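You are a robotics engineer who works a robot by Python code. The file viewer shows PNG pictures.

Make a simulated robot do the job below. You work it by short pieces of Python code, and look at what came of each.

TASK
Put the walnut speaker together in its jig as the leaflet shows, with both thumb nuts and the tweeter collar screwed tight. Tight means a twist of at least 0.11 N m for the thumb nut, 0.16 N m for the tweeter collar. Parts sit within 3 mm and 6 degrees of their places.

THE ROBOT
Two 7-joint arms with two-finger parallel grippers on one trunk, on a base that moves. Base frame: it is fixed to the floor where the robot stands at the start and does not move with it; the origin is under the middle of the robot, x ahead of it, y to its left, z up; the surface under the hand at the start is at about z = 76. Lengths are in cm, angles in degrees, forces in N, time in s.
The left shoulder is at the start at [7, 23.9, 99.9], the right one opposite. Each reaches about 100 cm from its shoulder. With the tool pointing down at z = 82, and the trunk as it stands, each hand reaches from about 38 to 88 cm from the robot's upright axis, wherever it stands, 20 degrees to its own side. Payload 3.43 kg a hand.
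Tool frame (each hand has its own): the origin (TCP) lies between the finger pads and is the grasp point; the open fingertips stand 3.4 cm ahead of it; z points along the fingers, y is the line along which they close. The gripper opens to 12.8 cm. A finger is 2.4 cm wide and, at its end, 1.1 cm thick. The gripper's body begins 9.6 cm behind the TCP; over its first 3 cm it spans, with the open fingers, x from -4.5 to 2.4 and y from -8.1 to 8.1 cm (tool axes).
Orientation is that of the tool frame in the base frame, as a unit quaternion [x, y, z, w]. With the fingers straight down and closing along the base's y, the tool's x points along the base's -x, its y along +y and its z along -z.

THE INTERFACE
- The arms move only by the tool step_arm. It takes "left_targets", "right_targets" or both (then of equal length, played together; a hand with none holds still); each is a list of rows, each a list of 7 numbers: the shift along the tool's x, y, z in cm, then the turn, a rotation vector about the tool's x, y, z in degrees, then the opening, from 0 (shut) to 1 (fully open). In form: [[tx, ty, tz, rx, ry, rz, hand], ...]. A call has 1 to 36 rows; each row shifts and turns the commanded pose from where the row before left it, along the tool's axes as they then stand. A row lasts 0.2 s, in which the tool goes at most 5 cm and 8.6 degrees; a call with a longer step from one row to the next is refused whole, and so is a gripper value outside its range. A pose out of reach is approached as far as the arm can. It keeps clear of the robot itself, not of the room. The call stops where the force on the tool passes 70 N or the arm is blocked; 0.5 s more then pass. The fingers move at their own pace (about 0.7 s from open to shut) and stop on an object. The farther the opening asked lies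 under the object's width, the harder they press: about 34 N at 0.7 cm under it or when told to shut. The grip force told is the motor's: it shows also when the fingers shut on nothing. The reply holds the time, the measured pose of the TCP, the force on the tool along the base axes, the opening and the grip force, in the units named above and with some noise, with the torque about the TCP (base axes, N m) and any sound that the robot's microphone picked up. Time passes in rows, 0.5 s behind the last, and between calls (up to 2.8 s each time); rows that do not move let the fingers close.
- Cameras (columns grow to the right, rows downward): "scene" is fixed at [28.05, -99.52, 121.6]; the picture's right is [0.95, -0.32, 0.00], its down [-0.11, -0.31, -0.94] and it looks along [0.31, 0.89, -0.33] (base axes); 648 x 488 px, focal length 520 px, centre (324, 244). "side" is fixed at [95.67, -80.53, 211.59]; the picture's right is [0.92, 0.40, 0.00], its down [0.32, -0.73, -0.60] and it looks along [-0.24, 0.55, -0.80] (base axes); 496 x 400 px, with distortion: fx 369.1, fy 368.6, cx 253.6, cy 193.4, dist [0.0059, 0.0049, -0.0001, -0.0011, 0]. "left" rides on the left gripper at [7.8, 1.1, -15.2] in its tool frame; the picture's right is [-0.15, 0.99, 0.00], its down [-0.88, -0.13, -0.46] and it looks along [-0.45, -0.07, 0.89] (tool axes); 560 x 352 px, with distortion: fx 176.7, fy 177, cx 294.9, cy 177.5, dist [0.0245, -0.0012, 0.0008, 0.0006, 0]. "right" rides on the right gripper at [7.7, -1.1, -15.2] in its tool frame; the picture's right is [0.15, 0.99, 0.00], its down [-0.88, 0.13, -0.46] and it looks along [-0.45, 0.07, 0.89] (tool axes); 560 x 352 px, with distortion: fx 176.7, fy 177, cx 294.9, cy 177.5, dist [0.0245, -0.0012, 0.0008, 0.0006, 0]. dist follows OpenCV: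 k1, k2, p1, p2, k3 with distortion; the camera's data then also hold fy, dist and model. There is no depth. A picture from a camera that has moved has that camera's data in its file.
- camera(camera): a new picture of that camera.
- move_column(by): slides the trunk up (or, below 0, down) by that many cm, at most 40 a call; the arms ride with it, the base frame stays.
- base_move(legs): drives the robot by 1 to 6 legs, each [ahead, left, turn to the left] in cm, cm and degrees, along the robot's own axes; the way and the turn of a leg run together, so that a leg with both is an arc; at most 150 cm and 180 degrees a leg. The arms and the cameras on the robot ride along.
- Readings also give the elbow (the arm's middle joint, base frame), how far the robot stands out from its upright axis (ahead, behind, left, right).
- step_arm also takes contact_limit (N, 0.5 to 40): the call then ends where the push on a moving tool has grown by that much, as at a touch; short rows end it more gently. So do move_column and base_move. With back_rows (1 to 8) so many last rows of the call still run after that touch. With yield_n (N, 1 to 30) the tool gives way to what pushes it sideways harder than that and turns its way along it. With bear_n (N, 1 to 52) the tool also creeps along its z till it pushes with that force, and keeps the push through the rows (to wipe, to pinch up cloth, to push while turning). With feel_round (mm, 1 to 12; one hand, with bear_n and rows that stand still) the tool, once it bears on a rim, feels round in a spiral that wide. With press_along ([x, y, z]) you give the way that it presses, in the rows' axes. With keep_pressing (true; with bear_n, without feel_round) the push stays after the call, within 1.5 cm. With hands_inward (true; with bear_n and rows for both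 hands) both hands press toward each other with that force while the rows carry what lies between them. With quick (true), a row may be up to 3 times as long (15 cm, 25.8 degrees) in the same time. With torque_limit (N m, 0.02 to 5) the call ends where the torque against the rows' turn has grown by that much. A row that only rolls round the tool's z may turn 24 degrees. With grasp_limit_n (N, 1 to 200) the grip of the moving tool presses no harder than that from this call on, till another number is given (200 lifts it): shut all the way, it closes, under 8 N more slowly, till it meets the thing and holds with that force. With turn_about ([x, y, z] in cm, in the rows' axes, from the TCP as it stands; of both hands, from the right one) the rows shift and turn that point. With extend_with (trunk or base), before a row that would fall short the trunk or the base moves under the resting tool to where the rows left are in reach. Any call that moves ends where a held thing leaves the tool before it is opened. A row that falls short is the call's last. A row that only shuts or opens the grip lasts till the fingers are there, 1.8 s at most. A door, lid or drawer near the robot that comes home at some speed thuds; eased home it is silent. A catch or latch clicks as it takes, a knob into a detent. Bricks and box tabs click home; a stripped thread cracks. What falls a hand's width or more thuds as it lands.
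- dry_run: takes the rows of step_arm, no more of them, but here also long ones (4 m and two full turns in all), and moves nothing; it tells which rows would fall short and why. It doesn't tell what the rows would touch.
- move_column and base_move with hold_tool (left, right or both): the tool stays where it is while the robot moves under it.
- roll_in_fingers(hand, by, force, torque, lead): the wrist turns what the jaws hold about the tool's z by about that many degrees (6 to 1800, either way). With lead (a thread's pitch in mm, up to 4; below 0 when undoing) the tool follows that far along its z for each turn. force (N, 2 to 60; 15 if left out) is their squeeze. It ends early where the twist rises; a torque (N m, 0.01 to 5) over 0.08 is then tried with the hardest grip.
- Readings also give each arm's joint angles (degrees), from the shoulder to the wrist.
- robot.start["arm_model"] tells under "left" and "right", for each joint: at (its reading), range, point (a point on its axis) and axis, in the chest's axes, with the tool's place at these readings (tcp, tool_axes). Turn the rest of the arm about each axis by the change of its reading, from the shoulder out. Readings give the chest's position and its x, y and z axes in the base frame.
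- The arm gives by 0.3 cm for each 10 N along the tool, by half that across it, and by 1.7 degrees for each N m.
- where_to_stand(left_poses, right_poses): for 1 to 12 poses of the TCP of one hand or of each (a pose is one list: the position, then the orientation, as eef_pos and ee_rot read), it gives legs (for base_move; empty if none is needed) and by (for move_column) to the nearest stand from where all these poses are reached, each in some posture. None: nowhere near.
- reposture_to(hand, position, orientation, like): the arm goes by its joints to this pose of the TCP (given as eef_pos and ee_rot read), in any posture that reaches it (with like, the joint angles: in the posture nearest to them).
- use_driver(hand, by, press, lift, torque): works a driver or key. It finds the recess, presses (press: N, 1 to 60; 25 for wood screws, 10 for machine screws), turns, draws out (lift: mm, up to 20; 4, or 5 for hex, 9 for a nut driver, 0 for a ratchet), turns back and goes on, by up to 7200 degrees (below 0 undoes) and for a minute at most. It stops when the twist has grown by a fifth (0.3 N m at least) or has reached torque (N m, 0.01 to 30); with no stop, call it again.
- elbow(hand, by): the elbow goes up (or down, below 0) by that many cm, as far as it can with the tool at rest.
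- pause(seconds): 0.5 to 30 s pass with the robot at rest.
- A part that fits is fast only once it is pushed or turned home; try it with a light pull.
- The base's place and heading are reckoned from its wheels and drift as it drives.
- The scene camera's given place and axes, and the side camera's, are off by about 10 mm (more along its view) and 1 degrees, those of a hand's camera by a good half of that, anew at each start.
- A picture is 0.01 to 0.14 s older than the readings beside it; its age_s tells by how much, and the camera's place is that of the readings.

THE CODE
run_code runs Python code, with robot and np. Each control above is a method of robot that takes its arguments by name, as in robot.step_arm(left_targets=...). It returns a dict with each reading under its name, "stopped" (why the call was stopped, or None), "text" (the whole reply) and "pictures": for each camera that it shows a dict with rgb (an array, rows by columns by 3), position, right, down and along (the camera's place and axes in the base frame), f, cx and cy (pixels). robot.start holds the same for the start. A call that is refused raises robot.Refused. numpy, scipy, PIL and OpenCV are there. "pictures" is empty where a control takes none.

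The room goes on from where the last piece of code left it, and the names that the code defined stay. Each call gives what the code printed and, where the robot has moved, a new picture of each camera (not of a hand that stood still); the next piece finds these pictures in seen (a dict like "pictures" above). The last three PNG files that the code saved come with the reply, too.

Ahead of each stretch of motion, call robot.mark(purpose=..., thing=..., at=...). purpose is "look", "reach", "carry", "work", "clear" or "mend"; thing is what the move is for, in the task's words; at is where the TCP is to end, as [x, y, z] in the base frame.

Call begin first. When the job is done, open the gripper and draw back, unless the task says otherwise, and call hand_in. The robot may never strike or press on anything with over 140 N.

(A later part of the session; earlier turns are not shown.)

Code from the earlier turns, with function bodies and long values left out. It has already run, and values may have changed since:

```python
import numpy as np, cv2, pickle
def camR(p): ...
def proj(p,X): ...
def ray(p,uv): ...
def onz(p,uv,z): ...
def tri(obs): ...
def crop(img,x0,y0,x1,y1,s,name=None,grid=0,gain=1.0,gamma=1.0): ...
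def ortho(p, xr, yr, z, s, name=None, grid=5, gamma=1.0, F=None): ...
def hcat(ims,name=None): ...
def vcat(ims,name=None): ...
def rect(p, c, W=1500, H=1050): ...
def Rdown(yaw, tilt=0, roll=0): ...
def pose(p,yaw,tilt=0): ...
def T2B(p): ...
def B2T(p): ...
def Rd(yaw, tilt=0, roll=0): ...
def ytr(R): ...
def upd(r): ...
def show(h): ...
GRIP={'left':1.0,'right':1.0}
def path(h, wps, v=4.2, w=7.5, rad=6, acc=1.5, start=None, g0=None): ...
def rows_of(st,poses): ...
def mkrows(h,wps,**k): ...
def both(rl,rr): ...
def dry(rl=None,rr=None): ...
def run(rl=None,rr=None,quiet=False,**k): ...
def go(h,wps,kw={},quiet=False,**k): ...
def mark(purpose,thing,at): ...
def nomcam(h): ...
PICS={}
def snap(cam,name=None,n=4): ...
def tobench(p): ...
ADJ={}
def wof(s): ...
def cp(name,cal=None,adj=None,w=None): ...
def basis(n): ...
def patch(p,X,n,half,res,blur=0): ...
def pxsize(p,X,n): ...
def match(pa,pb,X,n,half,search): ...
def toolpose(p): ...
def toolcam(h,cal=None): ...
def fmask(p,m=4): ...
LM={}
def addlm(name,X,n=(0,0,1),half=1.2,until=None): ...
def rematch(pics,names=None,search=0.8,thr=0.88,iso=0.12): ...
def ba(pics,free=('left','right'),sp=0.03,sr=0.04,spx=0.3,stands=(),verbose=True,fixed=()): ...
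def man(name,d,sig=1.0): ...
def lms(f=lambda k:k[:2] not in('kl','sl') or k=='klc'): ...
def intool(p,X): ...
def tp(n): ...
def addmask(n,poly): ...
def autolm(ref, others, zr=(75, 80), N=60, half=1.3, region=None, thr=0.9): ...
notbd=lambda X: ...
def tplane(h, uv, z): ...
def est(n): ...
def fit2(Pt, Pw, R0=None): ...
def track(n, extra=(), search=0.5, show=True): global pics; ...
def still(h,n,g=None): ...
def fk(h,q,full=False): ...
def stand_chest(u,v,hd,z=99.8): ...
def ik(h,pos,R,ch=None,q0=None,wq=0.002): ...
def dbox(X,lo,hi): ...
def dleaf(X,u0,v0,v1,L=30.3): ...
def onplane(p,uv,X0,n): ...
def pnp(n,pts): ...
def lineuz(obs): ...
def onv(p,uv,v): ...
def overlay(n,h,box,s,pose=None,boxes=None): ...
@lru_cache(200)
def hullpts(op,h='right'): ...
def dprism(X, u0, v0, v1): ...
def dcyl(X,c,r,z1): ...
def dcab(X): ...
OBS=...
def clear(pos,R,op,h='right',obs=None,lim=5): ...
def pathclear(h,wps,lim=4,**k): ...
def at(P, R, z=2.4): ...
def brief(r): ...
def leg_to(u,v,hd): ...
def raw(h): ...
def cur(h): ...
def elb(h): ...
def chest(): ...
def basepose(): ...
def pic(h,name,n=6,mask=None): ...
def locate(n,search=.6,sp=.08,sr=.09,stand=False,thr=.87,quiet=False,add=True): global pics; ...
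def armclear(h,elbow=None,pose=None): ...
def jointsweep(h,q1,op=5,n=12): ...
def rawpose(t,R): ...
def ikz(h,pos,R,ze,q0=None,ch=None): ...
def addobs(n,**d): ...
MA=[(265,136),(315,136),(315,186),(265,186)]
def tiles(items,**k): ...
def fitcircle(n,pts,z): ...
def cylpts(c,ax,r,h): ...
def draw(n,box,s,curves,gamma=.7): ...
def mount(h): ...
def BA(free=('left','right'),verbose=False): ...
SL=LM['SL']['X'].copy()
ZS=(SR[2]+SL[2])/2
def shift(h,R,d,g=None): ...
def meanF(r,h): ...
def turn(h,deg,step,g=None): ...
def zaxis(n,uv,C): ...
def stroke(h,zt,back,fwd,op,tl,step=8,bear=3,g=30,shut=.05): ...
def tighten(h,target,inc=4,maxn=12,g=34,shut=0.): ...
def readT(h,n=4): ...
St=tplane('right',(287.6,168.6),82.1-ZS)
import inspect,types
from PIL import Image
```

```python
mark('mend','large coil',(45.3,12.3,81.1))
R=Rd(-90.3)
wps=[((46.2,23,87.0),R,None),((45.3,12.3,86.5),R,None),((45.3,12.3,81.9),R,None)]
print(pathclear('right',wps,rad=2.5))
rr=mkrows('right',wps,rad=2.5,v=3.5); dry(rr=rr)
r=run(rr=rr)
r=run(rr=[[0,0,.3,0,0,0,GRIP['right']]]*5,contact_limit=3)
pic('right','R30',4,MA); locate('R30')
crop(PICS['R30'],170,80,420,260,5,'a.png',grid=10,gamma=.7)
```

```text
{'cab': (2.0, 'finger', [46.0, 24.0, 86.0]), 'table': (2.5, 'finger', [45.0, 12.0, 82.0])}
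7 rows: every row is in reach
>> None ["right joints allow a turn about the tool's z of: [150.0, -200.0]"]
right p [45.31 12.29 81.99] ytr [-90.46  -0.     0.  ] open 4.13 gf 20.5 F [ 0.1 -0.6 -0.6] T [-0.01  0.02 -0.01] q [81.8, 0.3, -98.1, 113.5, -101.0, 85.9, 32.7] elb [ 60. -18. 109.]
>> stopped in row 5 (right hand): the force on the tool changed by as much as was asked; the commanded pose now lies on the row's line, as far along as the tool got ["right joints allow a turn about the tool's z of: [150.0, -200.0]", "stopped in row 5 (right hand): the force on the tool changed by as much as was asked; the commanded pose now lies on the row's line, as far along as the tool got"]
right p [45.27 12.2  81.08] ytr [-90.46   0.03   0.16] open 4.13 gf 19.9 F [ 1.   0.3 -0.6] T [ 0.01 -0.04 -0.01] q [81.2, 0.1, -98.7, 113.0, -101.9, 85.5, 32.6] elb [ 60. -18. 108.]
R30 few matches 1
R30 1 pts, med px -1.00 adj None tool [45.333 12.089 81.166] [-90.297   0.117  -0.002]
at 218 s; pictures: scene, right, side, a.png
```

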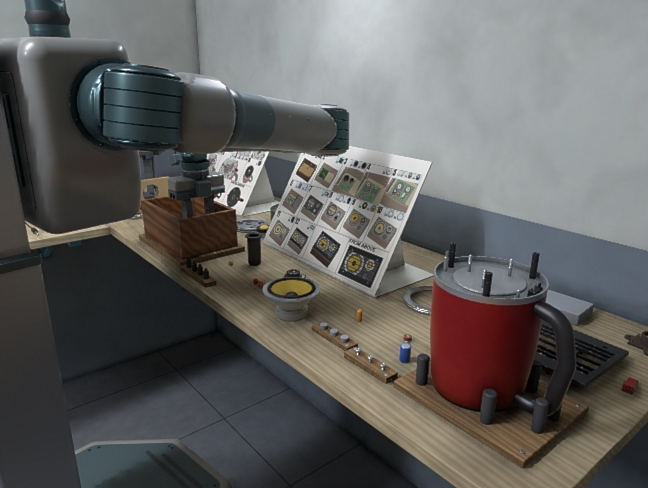

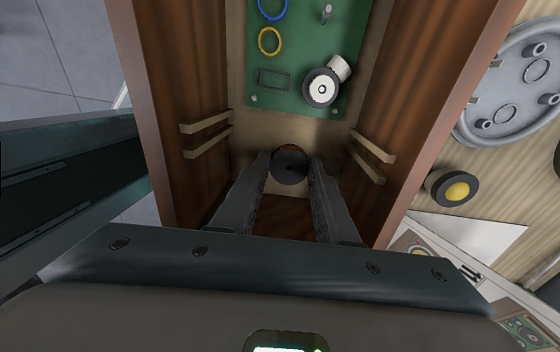

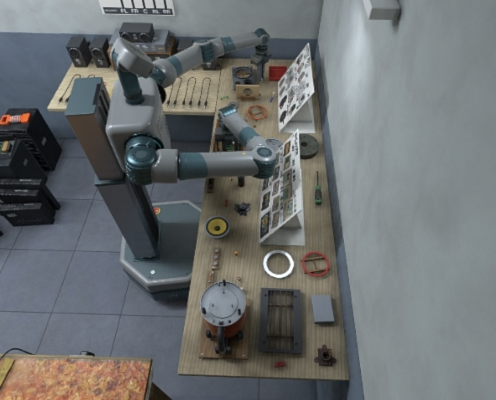

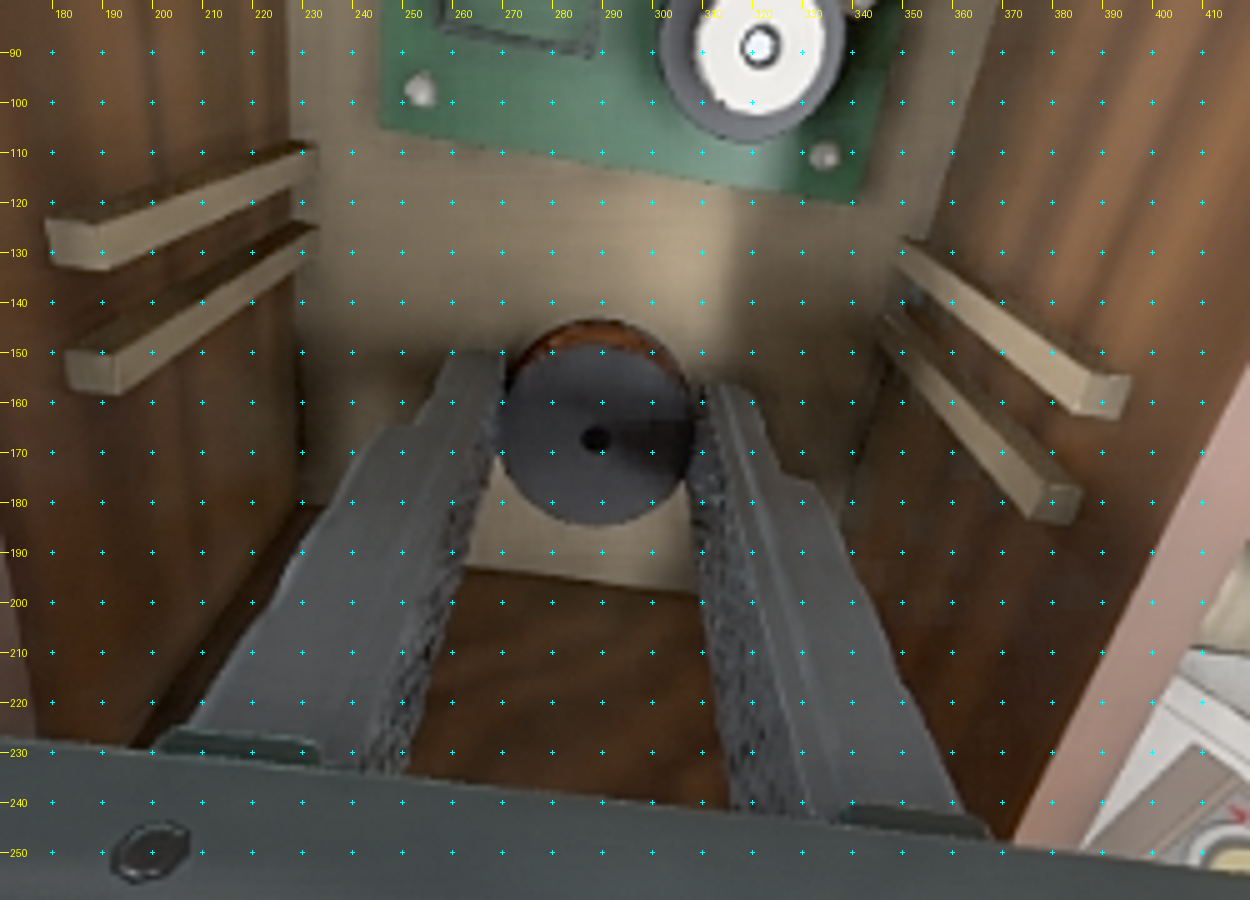

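```python
c=cp('R30')
ks=['SL','SR','pNR','pFR','ringY','ringB']
for k in ks: print(k,LM[k]['X'].round(2),proj(c,LM[k]['X']).round(1))
tiles([('R30',proj(c,LM[k]['X'])) for k in ks],s=10,r=18,per=4,name='a.png')
crop(PICS['R30'],240,0,370,125,9,'b.png',grid=10,gamma=.8)
```

```text
SL [46.34 24.41 80.44] [328.2   5.6]
SR [46.91 19.84 80.42] [321.3  86.6]
pNR [41.34 18.27 78.4 ] [253.7  96. ]
pFR [48.87 18.24 78.44] [335.4 109.5]
ringY [42.44 22.45 78.58] [269.3  39.3]
ringB [42.45 24.86 78.5 ] [272.2  -2.8]
at 218 s; pictures: a.png, b.png
```

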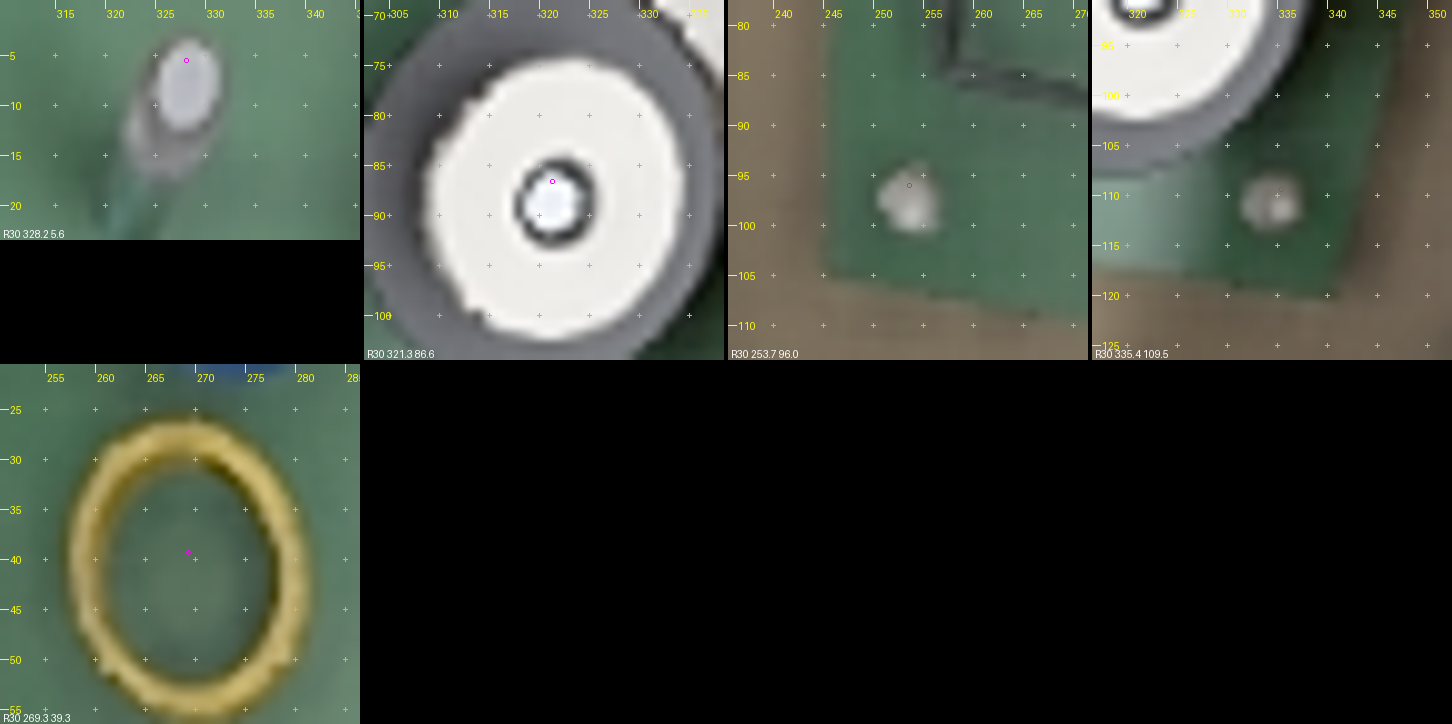

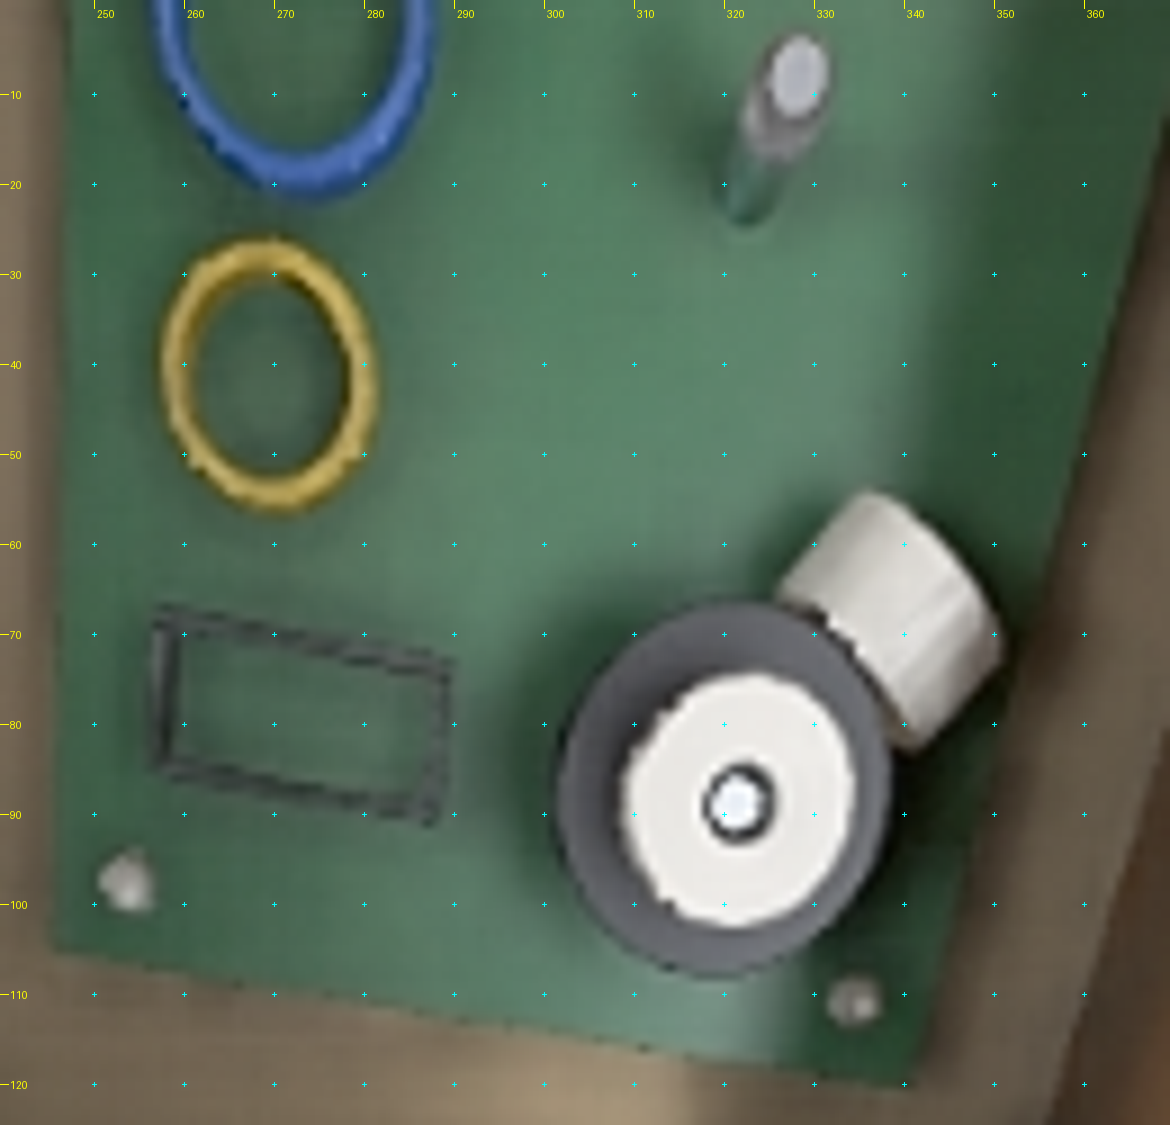

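```python
addobs('R30',SL=(328.3,7.8),SR=(321.2,88.8),pNR=(253.4,97.6),pFR=(335.0,111.0),ringY=(269.4,41.0))
locate('R30',sp=.12,sr=.12)
c=cp('R30')
for k in ks: print(k,(proj(c,LM[k]['X'])-LM[k]['man'].get('R30',np.nan)).round(1))
a=np.array([.574,.819,0]); C0=np.array([48.17,21.44,78.8])
ims=[draw('R30',(310,45,360,95),10,cylpts(C0,a,.95,1.05)),draw('R28',(275,165,325,215),10,cylpts(C0,a,.95,1.05)),draw('R27',(260,120,310,170),10,cylpts(C0,a,.95,1.05))]
hcat(ims,'a.png')
print('res socket',onz(c,[(256.5,66.5),(289.7,73),(287.8,91.2),(256.7,85.7)],78.5).round(2))
print('rail tops near',onz(c,[(179,123),(187.5,124.3),(190,133.3),(180.3,132),(183,149.3),(192,150.4),(193.6,158.5),(184,157.3)],85.9).round(2))
```

```text
R30 7 pts, med px 0.28 adj [-0.04   0.095  0.006  0.086 -0.123  0.084] tool [45.337 12.208 81.163] [-90.213   0.03    0.121] 
SL [-0.4  0.4]
SR [-0.2 -0.4]
pNR [ 0.2 -0.2]
pFR [ 0.1 -0.1]
ringY [-0.1  0.2]
ringB [nan nan]
res socket [[41.5  20.65 78.5 ]
 [44.3  20.6  78.5 ]
 [44.31 19.22 78.5 ]
 [41.58 19.24 78.5 ]]
rail tops near [[38.87 16.97 85.9 ]
 [39.3  16.96 85.9 ]
 [39.38 16.48 85.9 ]
 [38.86 16.48 85.9 ]
 [38.87 15.47 85.9 ]
 [39.37 15.48 85.9 ]
 [39.41 14.98 85.9 ]
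 [38.86 14.97 85.9 ]]
at 218 s; pictures: a.png
```

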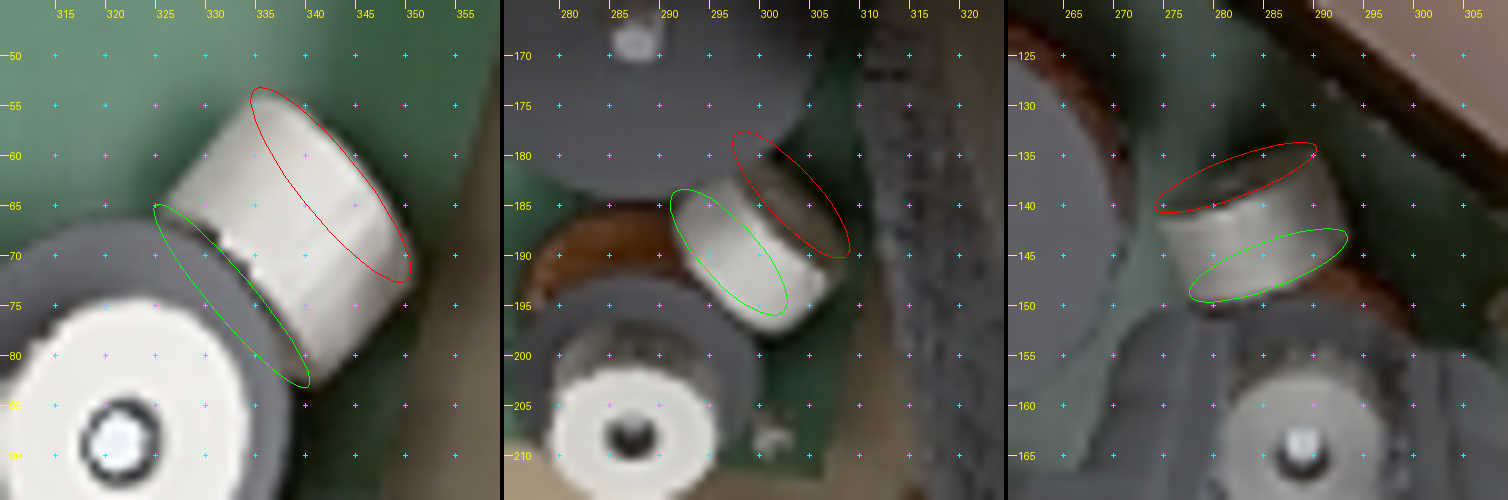

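```python
print('stud base',zaxis('R30',(322.2,21.0),LM['SL']['X']))
for z in (78.95,79.1):
    C0=onz(c,proj(c,[48.18,21.44,78.8]),z); print(C0)
    ims=[draw('R30',(310,45,360,95),8,cylpts(C0,a,.93,1.0)),draw('R28',(275,165,325,215),8,cylpts(C0,a,.93,1.0)),draw('R27',(260,120,310,170),8,cylpts(C0,a,.93,1.0))]
    hcat(ims,'a%d.png'%(z*100))
print('small coil top',fitcircle('R30',[(301.3,88),(305,74),(312,68),(322,66),(332,70),(338.5,85),(335,98),(328,105),(319,108),(310,105),(304,98)],79.85))
print('nut top',fitcircle('R30',[(308.5,89),(311,80),(322,74.3),(331,78),(334.3,87),(331,97),(321,102.3),(312.5,98.5)],80.9))
print('board edge far',onz(c,[(341,120),(352,70),(368,5)],77.9).round(2))
```

```text
stud base [46.33  24.413 77.914]
[48.15  21.424 78.95 ]
[48.12  21.408 79.1  ]
small coil top (array([46.876, 19.877]), np.float64(1.499989407204832))
nut top (array([46.869, 19.821]), np.float64(0.9589706432066123))
board edge far [[49.79 17.46 77.9 ]
 [49.61 21.63 77.9 ]
 [49.55 25.79 77.9 ]]
at 218 s; pictures: a7895.png, a7909.png
```

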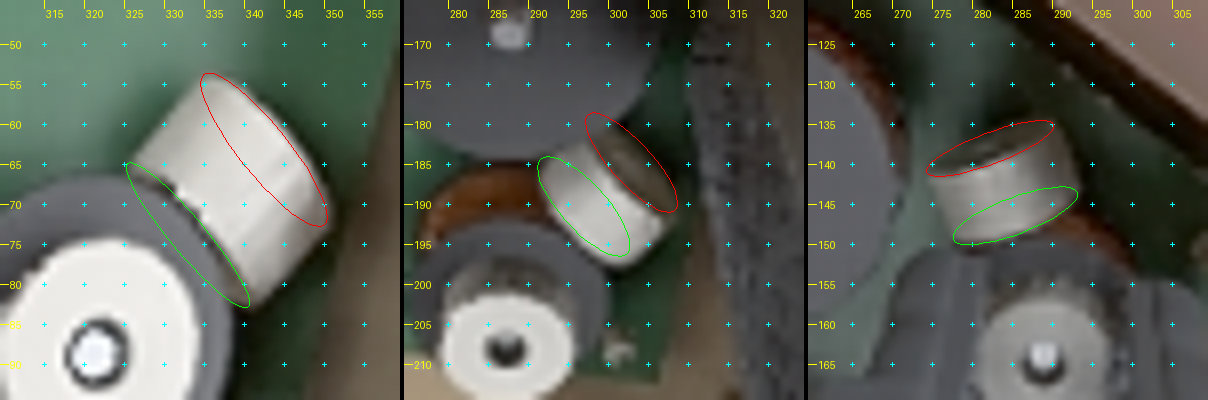

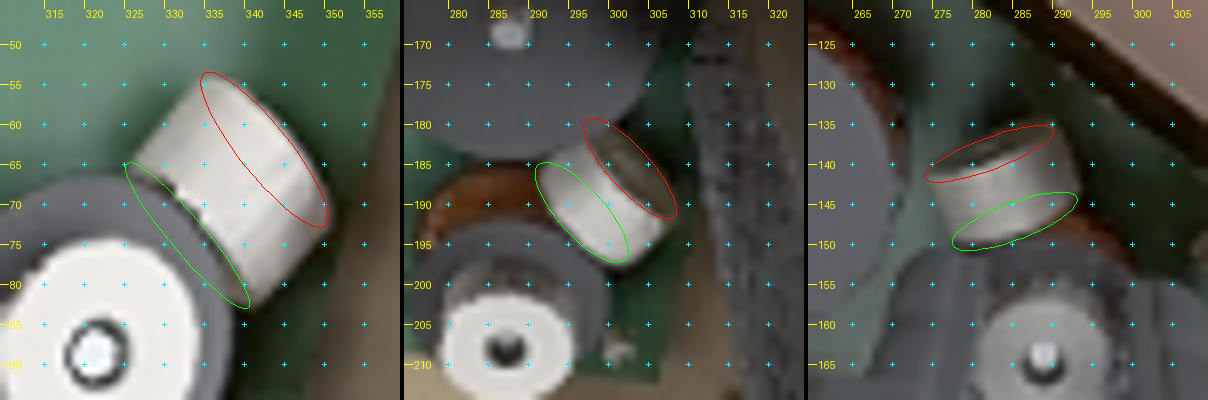

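```python
for a_,b_ in (('SC4','SC3'),('SI4','SI2')):
    if b_ in ADJ: ADJ[a_]=ADJ[b_].copy()
print({k:v.round(2) for k,v in ADJ.items() if k[0]=='S'})
X=np.array([52,-16,77.])
vis=[n for n in PICS if np.isfinite(proj(cp(n),X)).all() and 20<proj(cp(n),X)[0]<PICS[n]['rgb'].shape[1]-20 and 20<proj(cp(n),X)[1]<PICS[n]['rgb'].shape[0]-20 and ('mask' not in PICS[n] or not PICS[n]['mask'][int(proj(cp(n),X)[1]),int(proj(cp(n),X)[0])])]
print([(n,np.linalg.norm(cp(n)['position']-X).round()) for n in vis])
tiles([(n,proj(cp(n),X)) for n in vis][:18],s=5,r=25,per=6)
```

```text
{'SC1': array([-0.98,  0.06,  0.12, -0.27, -0.7 ,  0.24]), 'SI1': array([ 0.35, -0.64,  2.33, -0.63, -0.19, -0.21]), 'SC2': array([-0.98,  0.06,  0.12, -0.27, -0.7 ,  0.24]), 'SI2': array([ 0.35, -0.64,  2.33, -0.63, -0.19, -0.21]), 'SC3': array([-0.98,  0.06,  0.12, -0.27, -0.7 ,  0.24]), 'SC4': array([-0.98,  0.06,  0.12, -0.27, -0.7 ,  0.24]), 'SI4': array([ 0.35, -0.64,  2.33, -0.63, -0.19, -0.21])}
[('SC0', np.float64(116.0)), ('SI0', np.float64(164.0)), ('RI0', np.float64(50.0)), ('SI1', np.float64(167.0)), ('SC1', np.float64(117.0)), ('L2', np.float64(66.0)), ('L5', np.float64(50.0)), ('L10', np.float64(55.0)), ('SC2', np.float64(117.0)), ('SI2', np.float64(167.0)), ('R1', np.float64(50.0)), ('L12', np.float64(111.0)), ('L13', np.float64(109.0)), ('L14', np.float64(109.0)), ('R6', np.float64(48.0)), ('R15', np.float64(32.0)), ('R16', np.float64(29.0)), ('SC3', np.float64(117.0)), ('R27', np.float64(45.0)), ('SC4', np.float64(117.0)), ('SI4', np.float64(167.0))]
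at 218 s; pictures: a.png
```

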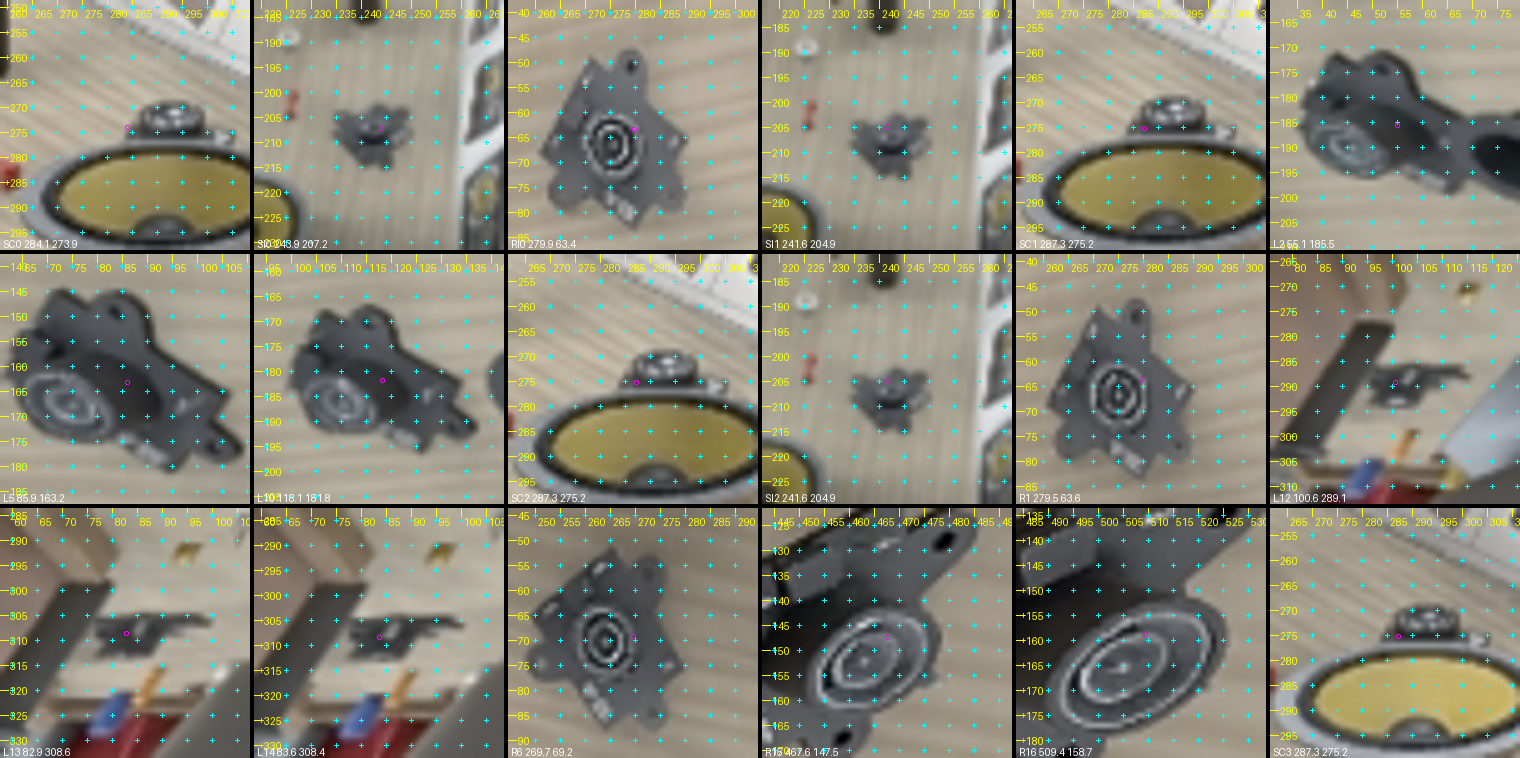

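```python
print('thermo top',tri([(cp('L5'),(73.5,167)),(cp('R1'),(275,66.2)),(cp('R6'),(264.2,70.2)),(cp('R15'),(464,152.5)),(cp('L10'),(109.5,185))]))
hcat([ortho(cp('R1'),(32,66),(-38,8),76,18),ortho(cp('L5'),(32,66),(-38,8),76,18)],'a.png')
NUT=np.array([48.14,21.41,79.05]); bq=np.array([.819,-.574,0])
OB2={'far':lambda X:np.where(X[:,2]<87.1,51.6-X[:,0],np.hypot(np.maximum(51.6-X[:,0],0),X[:,2]-87.1)),'scoil':lambda X:dcyl(X,(46.88,19.87),1.5,79.85),'nut':lambda X:dcyl(X,(46.88,19.83),.97,80.95),'stud':lambda X:dcyl(X,(46.34,24.41),.27,80.45),'board':lambda X:X[:,2]-78.0}
def fingers(op,d=.12):
    P=[]; o=op/2
    for s in(1,-1):
        for (t,z0,z1,w) in((1.1,.3,3.4,1.2),(1.65,-9.6,.3,1.25)):
            g=np.stack(np.meshgrid(np.linspace(-w,w,17),s*np.linspace(o,o+t,7),np.linspace(z0,z1,25),indexing='ij'),-1).reshape(-1,3); P.append(g)
    return np.vstack(P)
for tilt,roll,off,dz in [(-8,6,.85,.5),(-8,-6,.85,.5),(-5,6,.8,.5),(-5,-6,.8,.5),(0,8,.7,.5),(0,-8,.7,.5),(-3,-7,.75,.5),(-3,7,.75,.5)]:
    R=Rd(-125,tilt,roll); tip=NUT+off*a+[0,0,-dz]; t=at(tip,R,3.4); 
    t=t+R.apply([0,1,0])*(R.inv().apply(NUT-t)[1])
    print(tilt,roll,off,{k:round(float(min(f(t+R.apply(fingers(op))).min() for op in(2.6,1.9))),2) for k,f in OB2.items()},R.inv().apply(NUT-t).round(2))
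```

```text
thermo top (array([ 52.333, -17.12 ,  77.99 ]), [array([0.8, 0.2]), array([-0.1, -0.1]), array([-0.2, -0.6]), array([ 0.4, -1.3]), array([0.4, 1. ])])
-8 6 0.85 {'far': 0.3, 'scoil': 0.2, 'nut': 0.6, 'stud': 0.39, 'board': 0.14} [-0.77 -0.    2.79]
-8 -6 0.85 {'far': -0.17, 'scoil': 0.11, 'nut': 0.48, 'stud': 0.47, 'board': 0.14} [-0.77  0.    2.79]
-5 6 0.8 {'far': 0.27, 'scoil': 0.22, 'nut': 0.68, 'stud': 0.38, 'board': 0.2} [-0.75 -0.    2.84]
-5 -6 0.8 {'far': -0.39, 'scoil': 0.13, 'nut': 0.56, 'stud': 0.48, 'board': 0.2} [-0.75 -0.    2.84]
0 8 0.7 {'far': 0.25, 'scoil': 0.15, 'nut': 0.72, 'stud': 0.3, 'board': 0.23} [-0.7  0.   2.9]
0 -8 0.7 {'far': -1.01, 'scoil': 0.14, 'nut': 0.65, 'stud': 0.48, 'board': 0.23} [-0.7 -0.   2.9]
-3 -7 0.75 {'far': -0.66, 'scoil': 0.13, 'nut': 0.59, 'stud': 0.48, 'board': 0.2} [-0.72  0.    2.87]
-3 7 0.75 {'far': 0.27, 'scoil': 0.21, 'nut': 0.7, 'stud': 0.34, 'board': 0.2} [-0.72 -0.    2.87]
at 218 s; pictures: a.png
```

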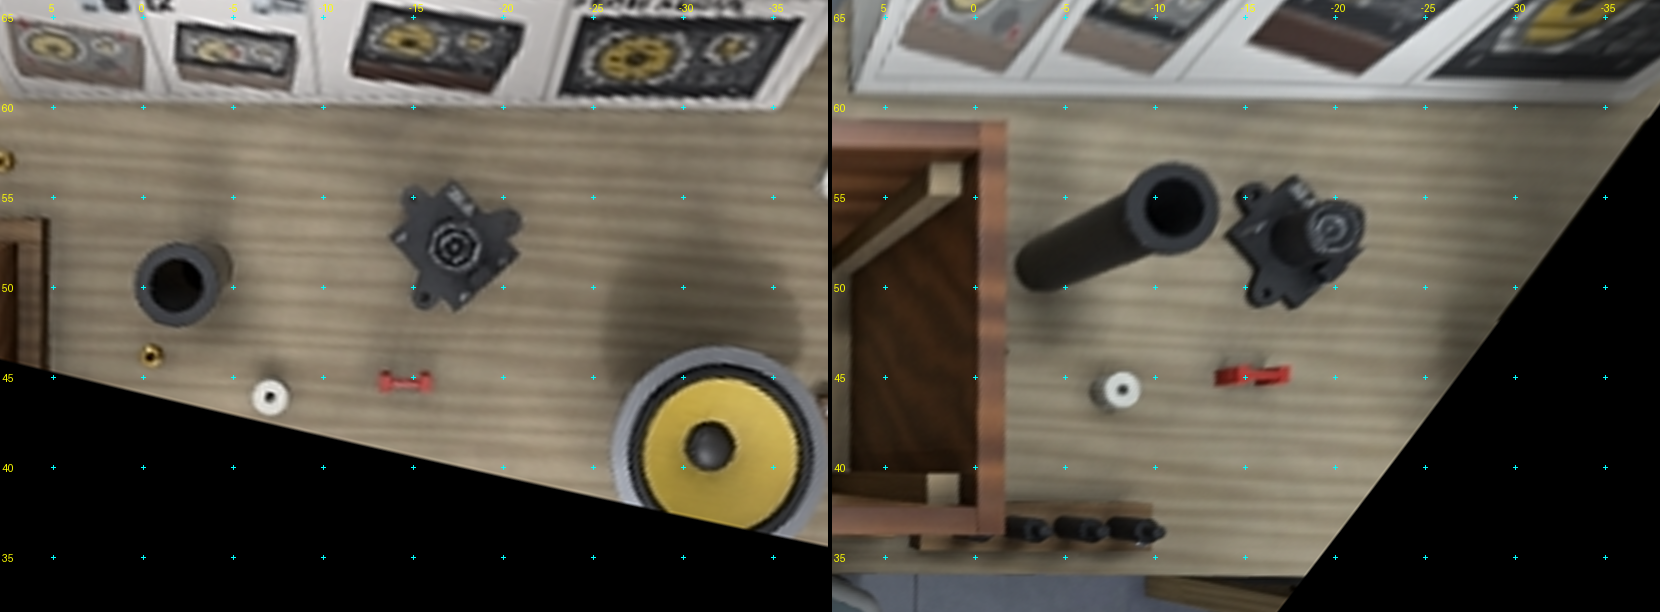

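```python
RN=Rd(-125,-4,7); tip=NUT+.8*a+[0,0,-.5]; tN=at(tip,RN,3.4); tN=tN+RN.apply([0,1,0])*(RN.inv().apply(NUT-tN)[1])
hov=tN-RN.apply([0,0,2.6]); print(tN,hov)
R=Rd(-90.3); t0=cur('right')[0]; COILPARK=t0.copy()
mark('mend','fallen thumb nut',tN)
wps=[((t0[0],t0[1],84.2),R,.39),((46.2,18,86.6),Rd(-110,-2,4),.2),(hov,RN,.19)]
st,ps=path('right',wps,rad=2,v=3,g0=.39)
for q,Q,g in ps: print(q.round(1),{k:round(float(f(q+Q.apply(fingers(g*12.8+.2))).min()),2) for k,f in OB2.items()})
rr=[[0,0,0,0,0,0,.39]]+rows_of(st,ps)+still('right',2,.19); dry(rr=rr)
run(rr=rr)
pic('right','R31',6); c=cp('R31')
tiles([('R31',proj(c,LM[k]['X'])) for k in ks+['boxFL','boxFLi','boxNL','boxNLi']],s=10,r=12,per=5,name='a.png')
draw('R31',(230,110,350,220),9,cylpts(NUT,a,.93,1.0)).save('b.png')
```

```text
[48.179 22.071 81.925] [47.816 22.106 84.499]
[45.3 12.2 81.9] {'far': 2.08, 'scoil': 5.07, 'nut': 5.55, 'stud': 10.87, 'board': 0.54}
[45.4 12.8 84.2] {'far': 2.02, 'scoil': 4.59, 'nut': 4.98, 'stud': 10.3, 'board': 2.78}
[45.6 14.4 85.1] {'far': 2.05, 'scoil': 3.73, 'nut': 3.78, 'stud': 8.72, 'board': 3.6}
[45.9 16.2 85.9] {'far': 2.07, 'scoil': 2.95, 'nut': 2.45, 'stud': 6.77, 'board': 4.31}
[46.3 18.1 86.2] {'far': 1.99, 'scoil': 2.86, 'nut': 1.81, 'stud': 4.89, 'board': 4.58}
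[46.9 19.8 85.7] {'far': 1.43, 'scoil': 2.23, 'nut': 1.19, 'stud': 2.79, 'board': 4.0}
[47.6 21.5 84.8] {'far': 0.82, 'scoil': 1.33, 'nut': 0.59, 'stud': 0.87, 'board': 3.07}
[47.8 22.1 84.5] {'far': 0.63, 'scoil': 1.15, 'nut': 0.92, 'stud': 0.52, 'board': 2.76}
11 rows: every row is in reach
>> None ["right joints allow a turn about the tool's z of: [120.0, -230.0]"]
right p [47.81 22.03 84.48] ytr [-125.16   -3.99    6.8 ] open 2.43 gf 0.1 F [0.5 0.4 0.7] T [-0.01 -0.01 -0.02] q [83.9, -12.5, -95.6, 97.4, -103.4, 90.8, 63.8] elb [ 57.  -9. 111.]
at 221 s; pictures: scene, right, side, a.png, b.png
```

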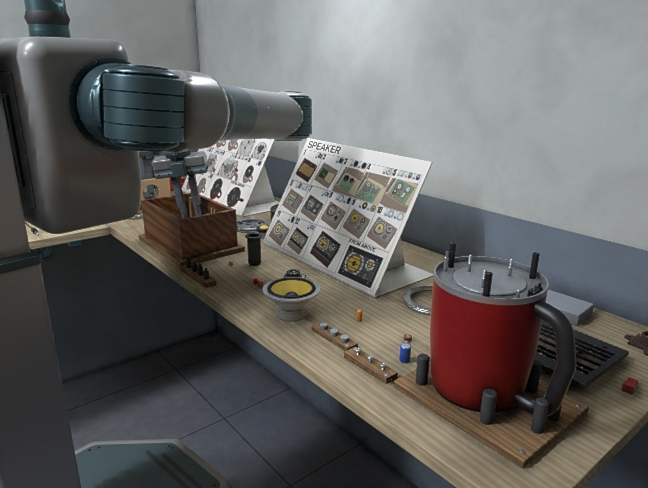

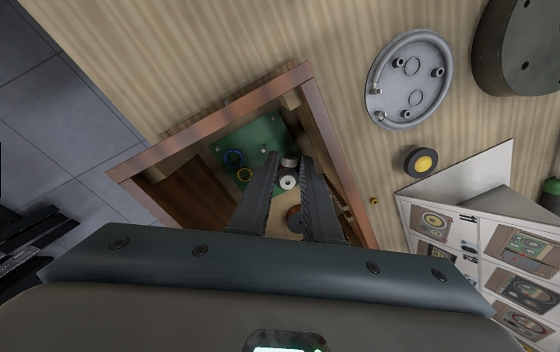

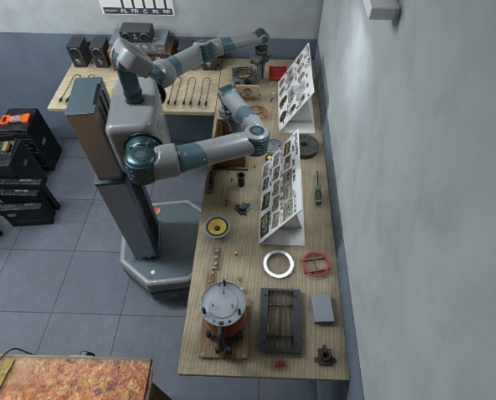

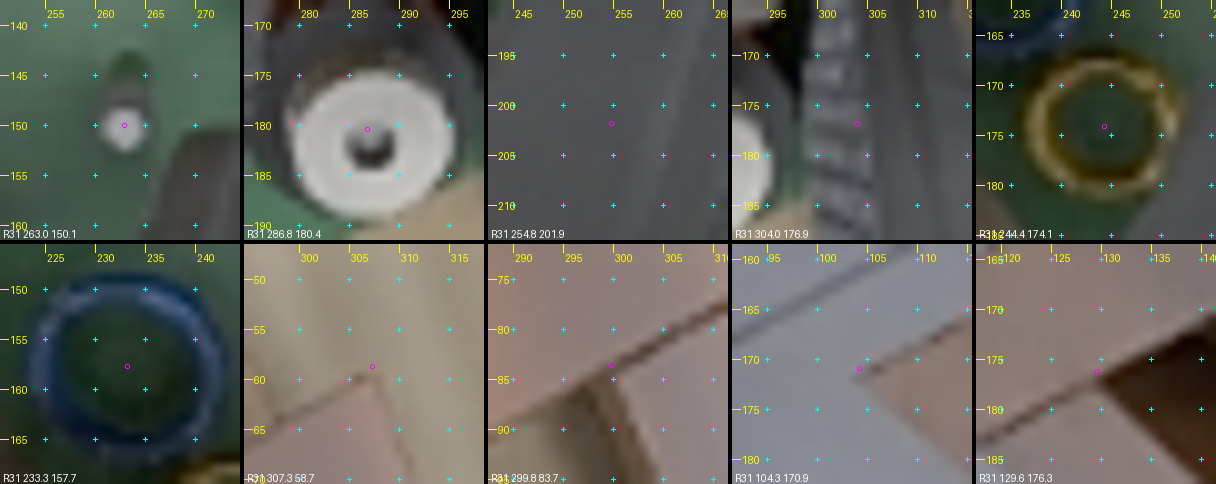

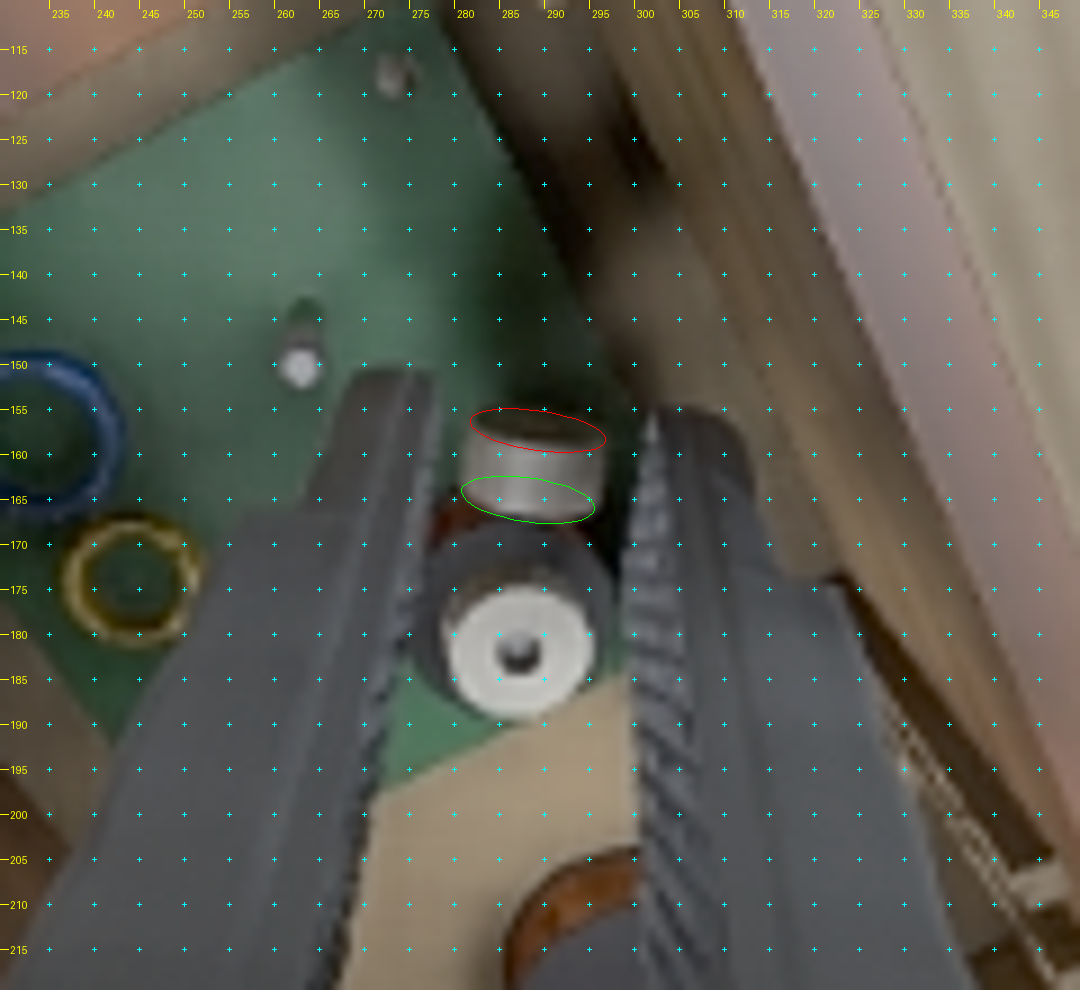

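```python
addobs('R31',SL=(263,150.4),ringY=(244.2,174.1),ringB=(233.3,157.9),boxFL=(307.3,59.1),boxFLi=(299.7,84.3),boxNL=(103.6,171.7),boxNLi=(129.3,177))
t,R=locate('R31'); print('nut in tool',R.inv().apply(NUT-t))
d=tN-t; dt=R.inv().apply(d); print(dt)
rr=[[float(dt[0]),float(dt[1]),.4,0,0,0,.19]]+[[0,0,float((dt[2]-.4)/5),0,0,0,.19]]*5
r=run(rr=rr,contact_limit=3)
if not r['stopped']:
    r=run(rr=[[0,0,0,0,0,0,.05]]+still('right',1,.05),grasp_limit_n=20)
pic('right','R32',6)
draw('R32',(250,130,330,205),11,cylpts(NUT,a,.93,1.0)).save('b.png')
```

```text
R31 19 pts, med px 0.18 adj [ 0.019  0.024 -0.021 -0.082 -0.037 -0.083] tool [47.784 22.036 84.601] [-124.9     -3.888    6.885] 
nut in tool [-0.685 -0.016  5.555]
[ 0.073 -0.021  2.705]
>> None ["right joints allow a turn about the tool's z of: [120.0, -230.0]"]
right p [48.15 22.19 81.65] ytr [-124.84   -3.99    6.98] open 2.43 gf 0.1 F [-0.6  0.4  0.7] T [-0.01 -0.01 -0.01] q [81.7, -12.6, -97.9, 95.8, -105.7, 88.9, 63.0] elb [ 57.  -9. 109.]
>> None ["right joints allow a turn about the tool's z of: [120.0, -230.0]"]
right p [48.18 22.23 81.63] ytr [-124.92   -3.88    6.74] open 1.69 gf 20.2 F [-0.7 -0.2  0.5] T [-0.   -0.03  0.04] q [81.7, -12.7, -97.9, 95.5, -105.5, 88.9, 62.8] elb [ 57.  -9. 109.]
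at 223 s; pictures: scene, right, side, b.png
```

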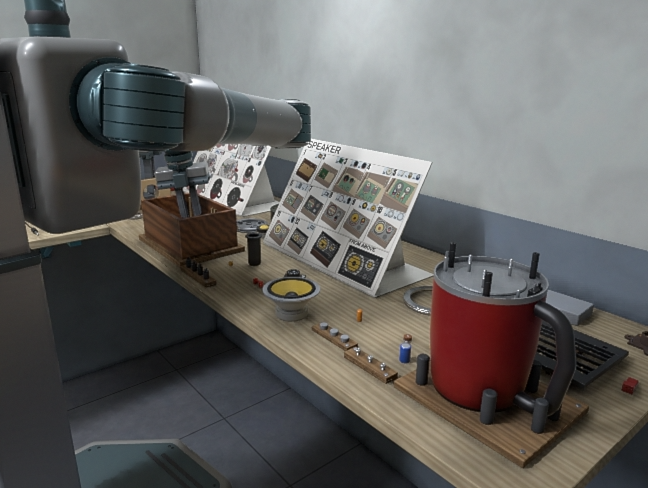

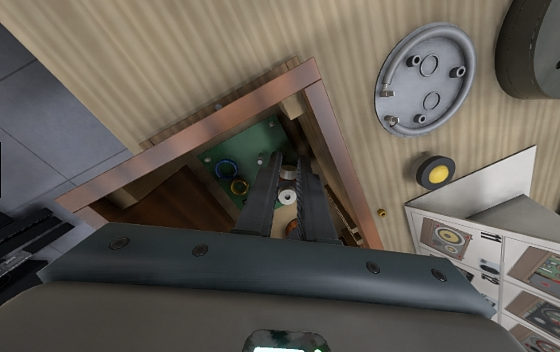

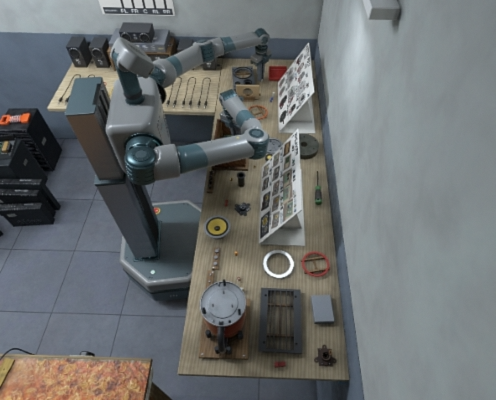

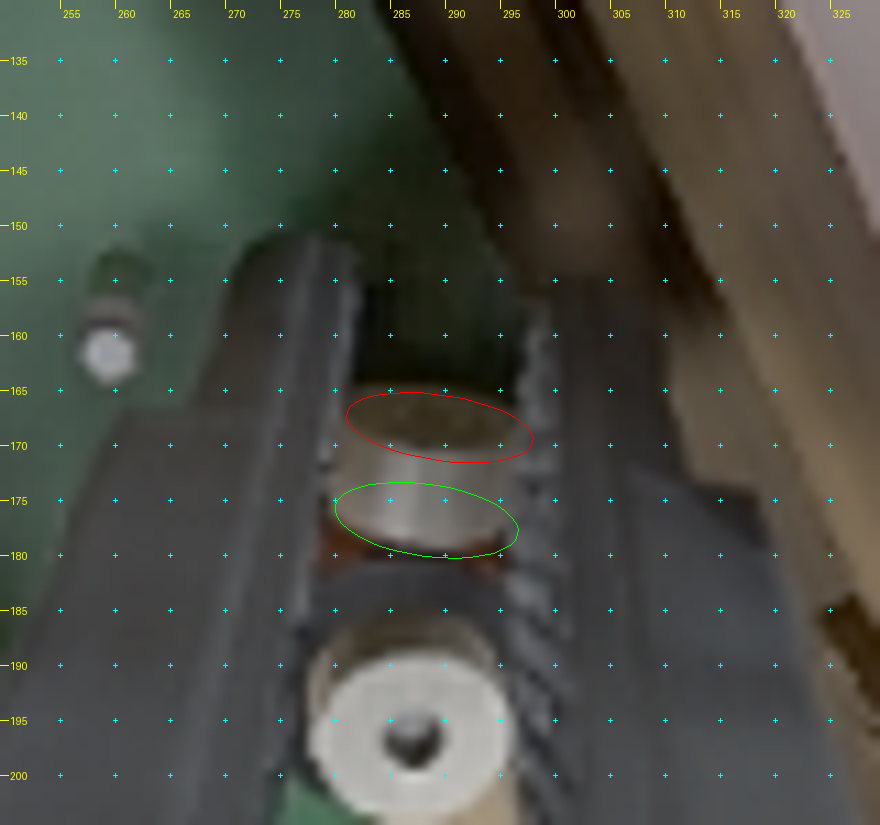

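```python
t,R=locate('R32'); nutT=R.inv().apply(NUT-t); axT=R.inv().apply(a); print(nutT,axT)
OBS['port']=lambda X:dcyl(X,(51.2,-3.3),2.1,84.3)
OBS['thermo']=lambda X:dcyl(X,(52.3,-17.1),4,78.2)
OBS['woofer']=lambda X:dcyl(X,(41.6,-30),6.2,82.5)
OBS['table']=lambda X:X[:,2]-75.96
OBS['cab']=lambda X:np.minimum.reduce([dbox(X,(37.75,6.5,75),(38.7,29.5,87.1)),dbox(X,(51.65,6.5,75),(52.7,29.5,87.1)),dbox(X,(37.75,6.5,75),(52.7,7.55,87.1)),dbox(X,(37.75,28.5,75),(52.7,29.5,87.1))])
RP=Rd(-97,-58,0); ring=np.vstack(cylpts(nutT,axT,.95,1.05)); low=RP.apply(ring)[:,2].min(); print('low',low,'finger low',RP.apply(fingers(1.9))[:,2].min(),'axis',RP.apply(axT))
tP=np.array([54,-10.5,0])-RP.apply(nutT); tP[2]=75.96-low; print(tP)
t0,R0=cur('right')
wps=[(t0+.15*a-R0.apply([0,0,3]),None,None),((47,20,94.5),None,None),((52.5,-4,93),Rd(-104,-30,2),None),(tP+[0,0,5],RP,None),(tP+[0,0,.7],RP,None)]
print(pathclear('right',wps,rad=[1,5,8,3]))
rr=mkrows('right',wps,rad=[1,5,8,3]); dry(rr=rr)
q,e,el=ik('right',tP,RP); print(q,e,el,armclear('right',el,(tP,RP)))
```

```text
R32 6 pts, med px 0.23 adj [ 0.031 -0.057 -0.038 -0.002 -0.031 -0.044] tool [48.207 22.181 81.794] [-124.855   -3.756    6.766] 
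[-0.85   0.066  2.72 ] [ 0.998 -0.005  0.065]
low -3.1431181910966486 finger low -2.819383213780608 axis [0.066 0.581 0.812]
[ 53.709 -12.335  79.103]
{'table': (1.0, 'finger', [54.0, -12.0, 80.0]), 'cab': (1.1, 'finger', [48.0, 22.0, 82.0]), 'port': (1.4, 'finger', [53.0, -9.0, 88.0]), 'thermo': (0.6, 'finger', [54.0, -12.0, 80.0]), 'woofer': (1.6, 'bump', [54.0, -12.0, 80.0]), 'leafS': (3.5, 'body', [54.0, -12.0, 80.0]), 'strutS': (3.6, 'body', [54.0, -12.0, 80.0])}
15 rows: every row is in reach
[  80.494   61.823 -124.638  127.364 -143.961    2.547   21.354] 0.001773995429917749 [ 45.625 -60.141 109.796] {'kettle': 5.5, 'woofer': 6.1}
at 223 s; pictures: scene, side
```

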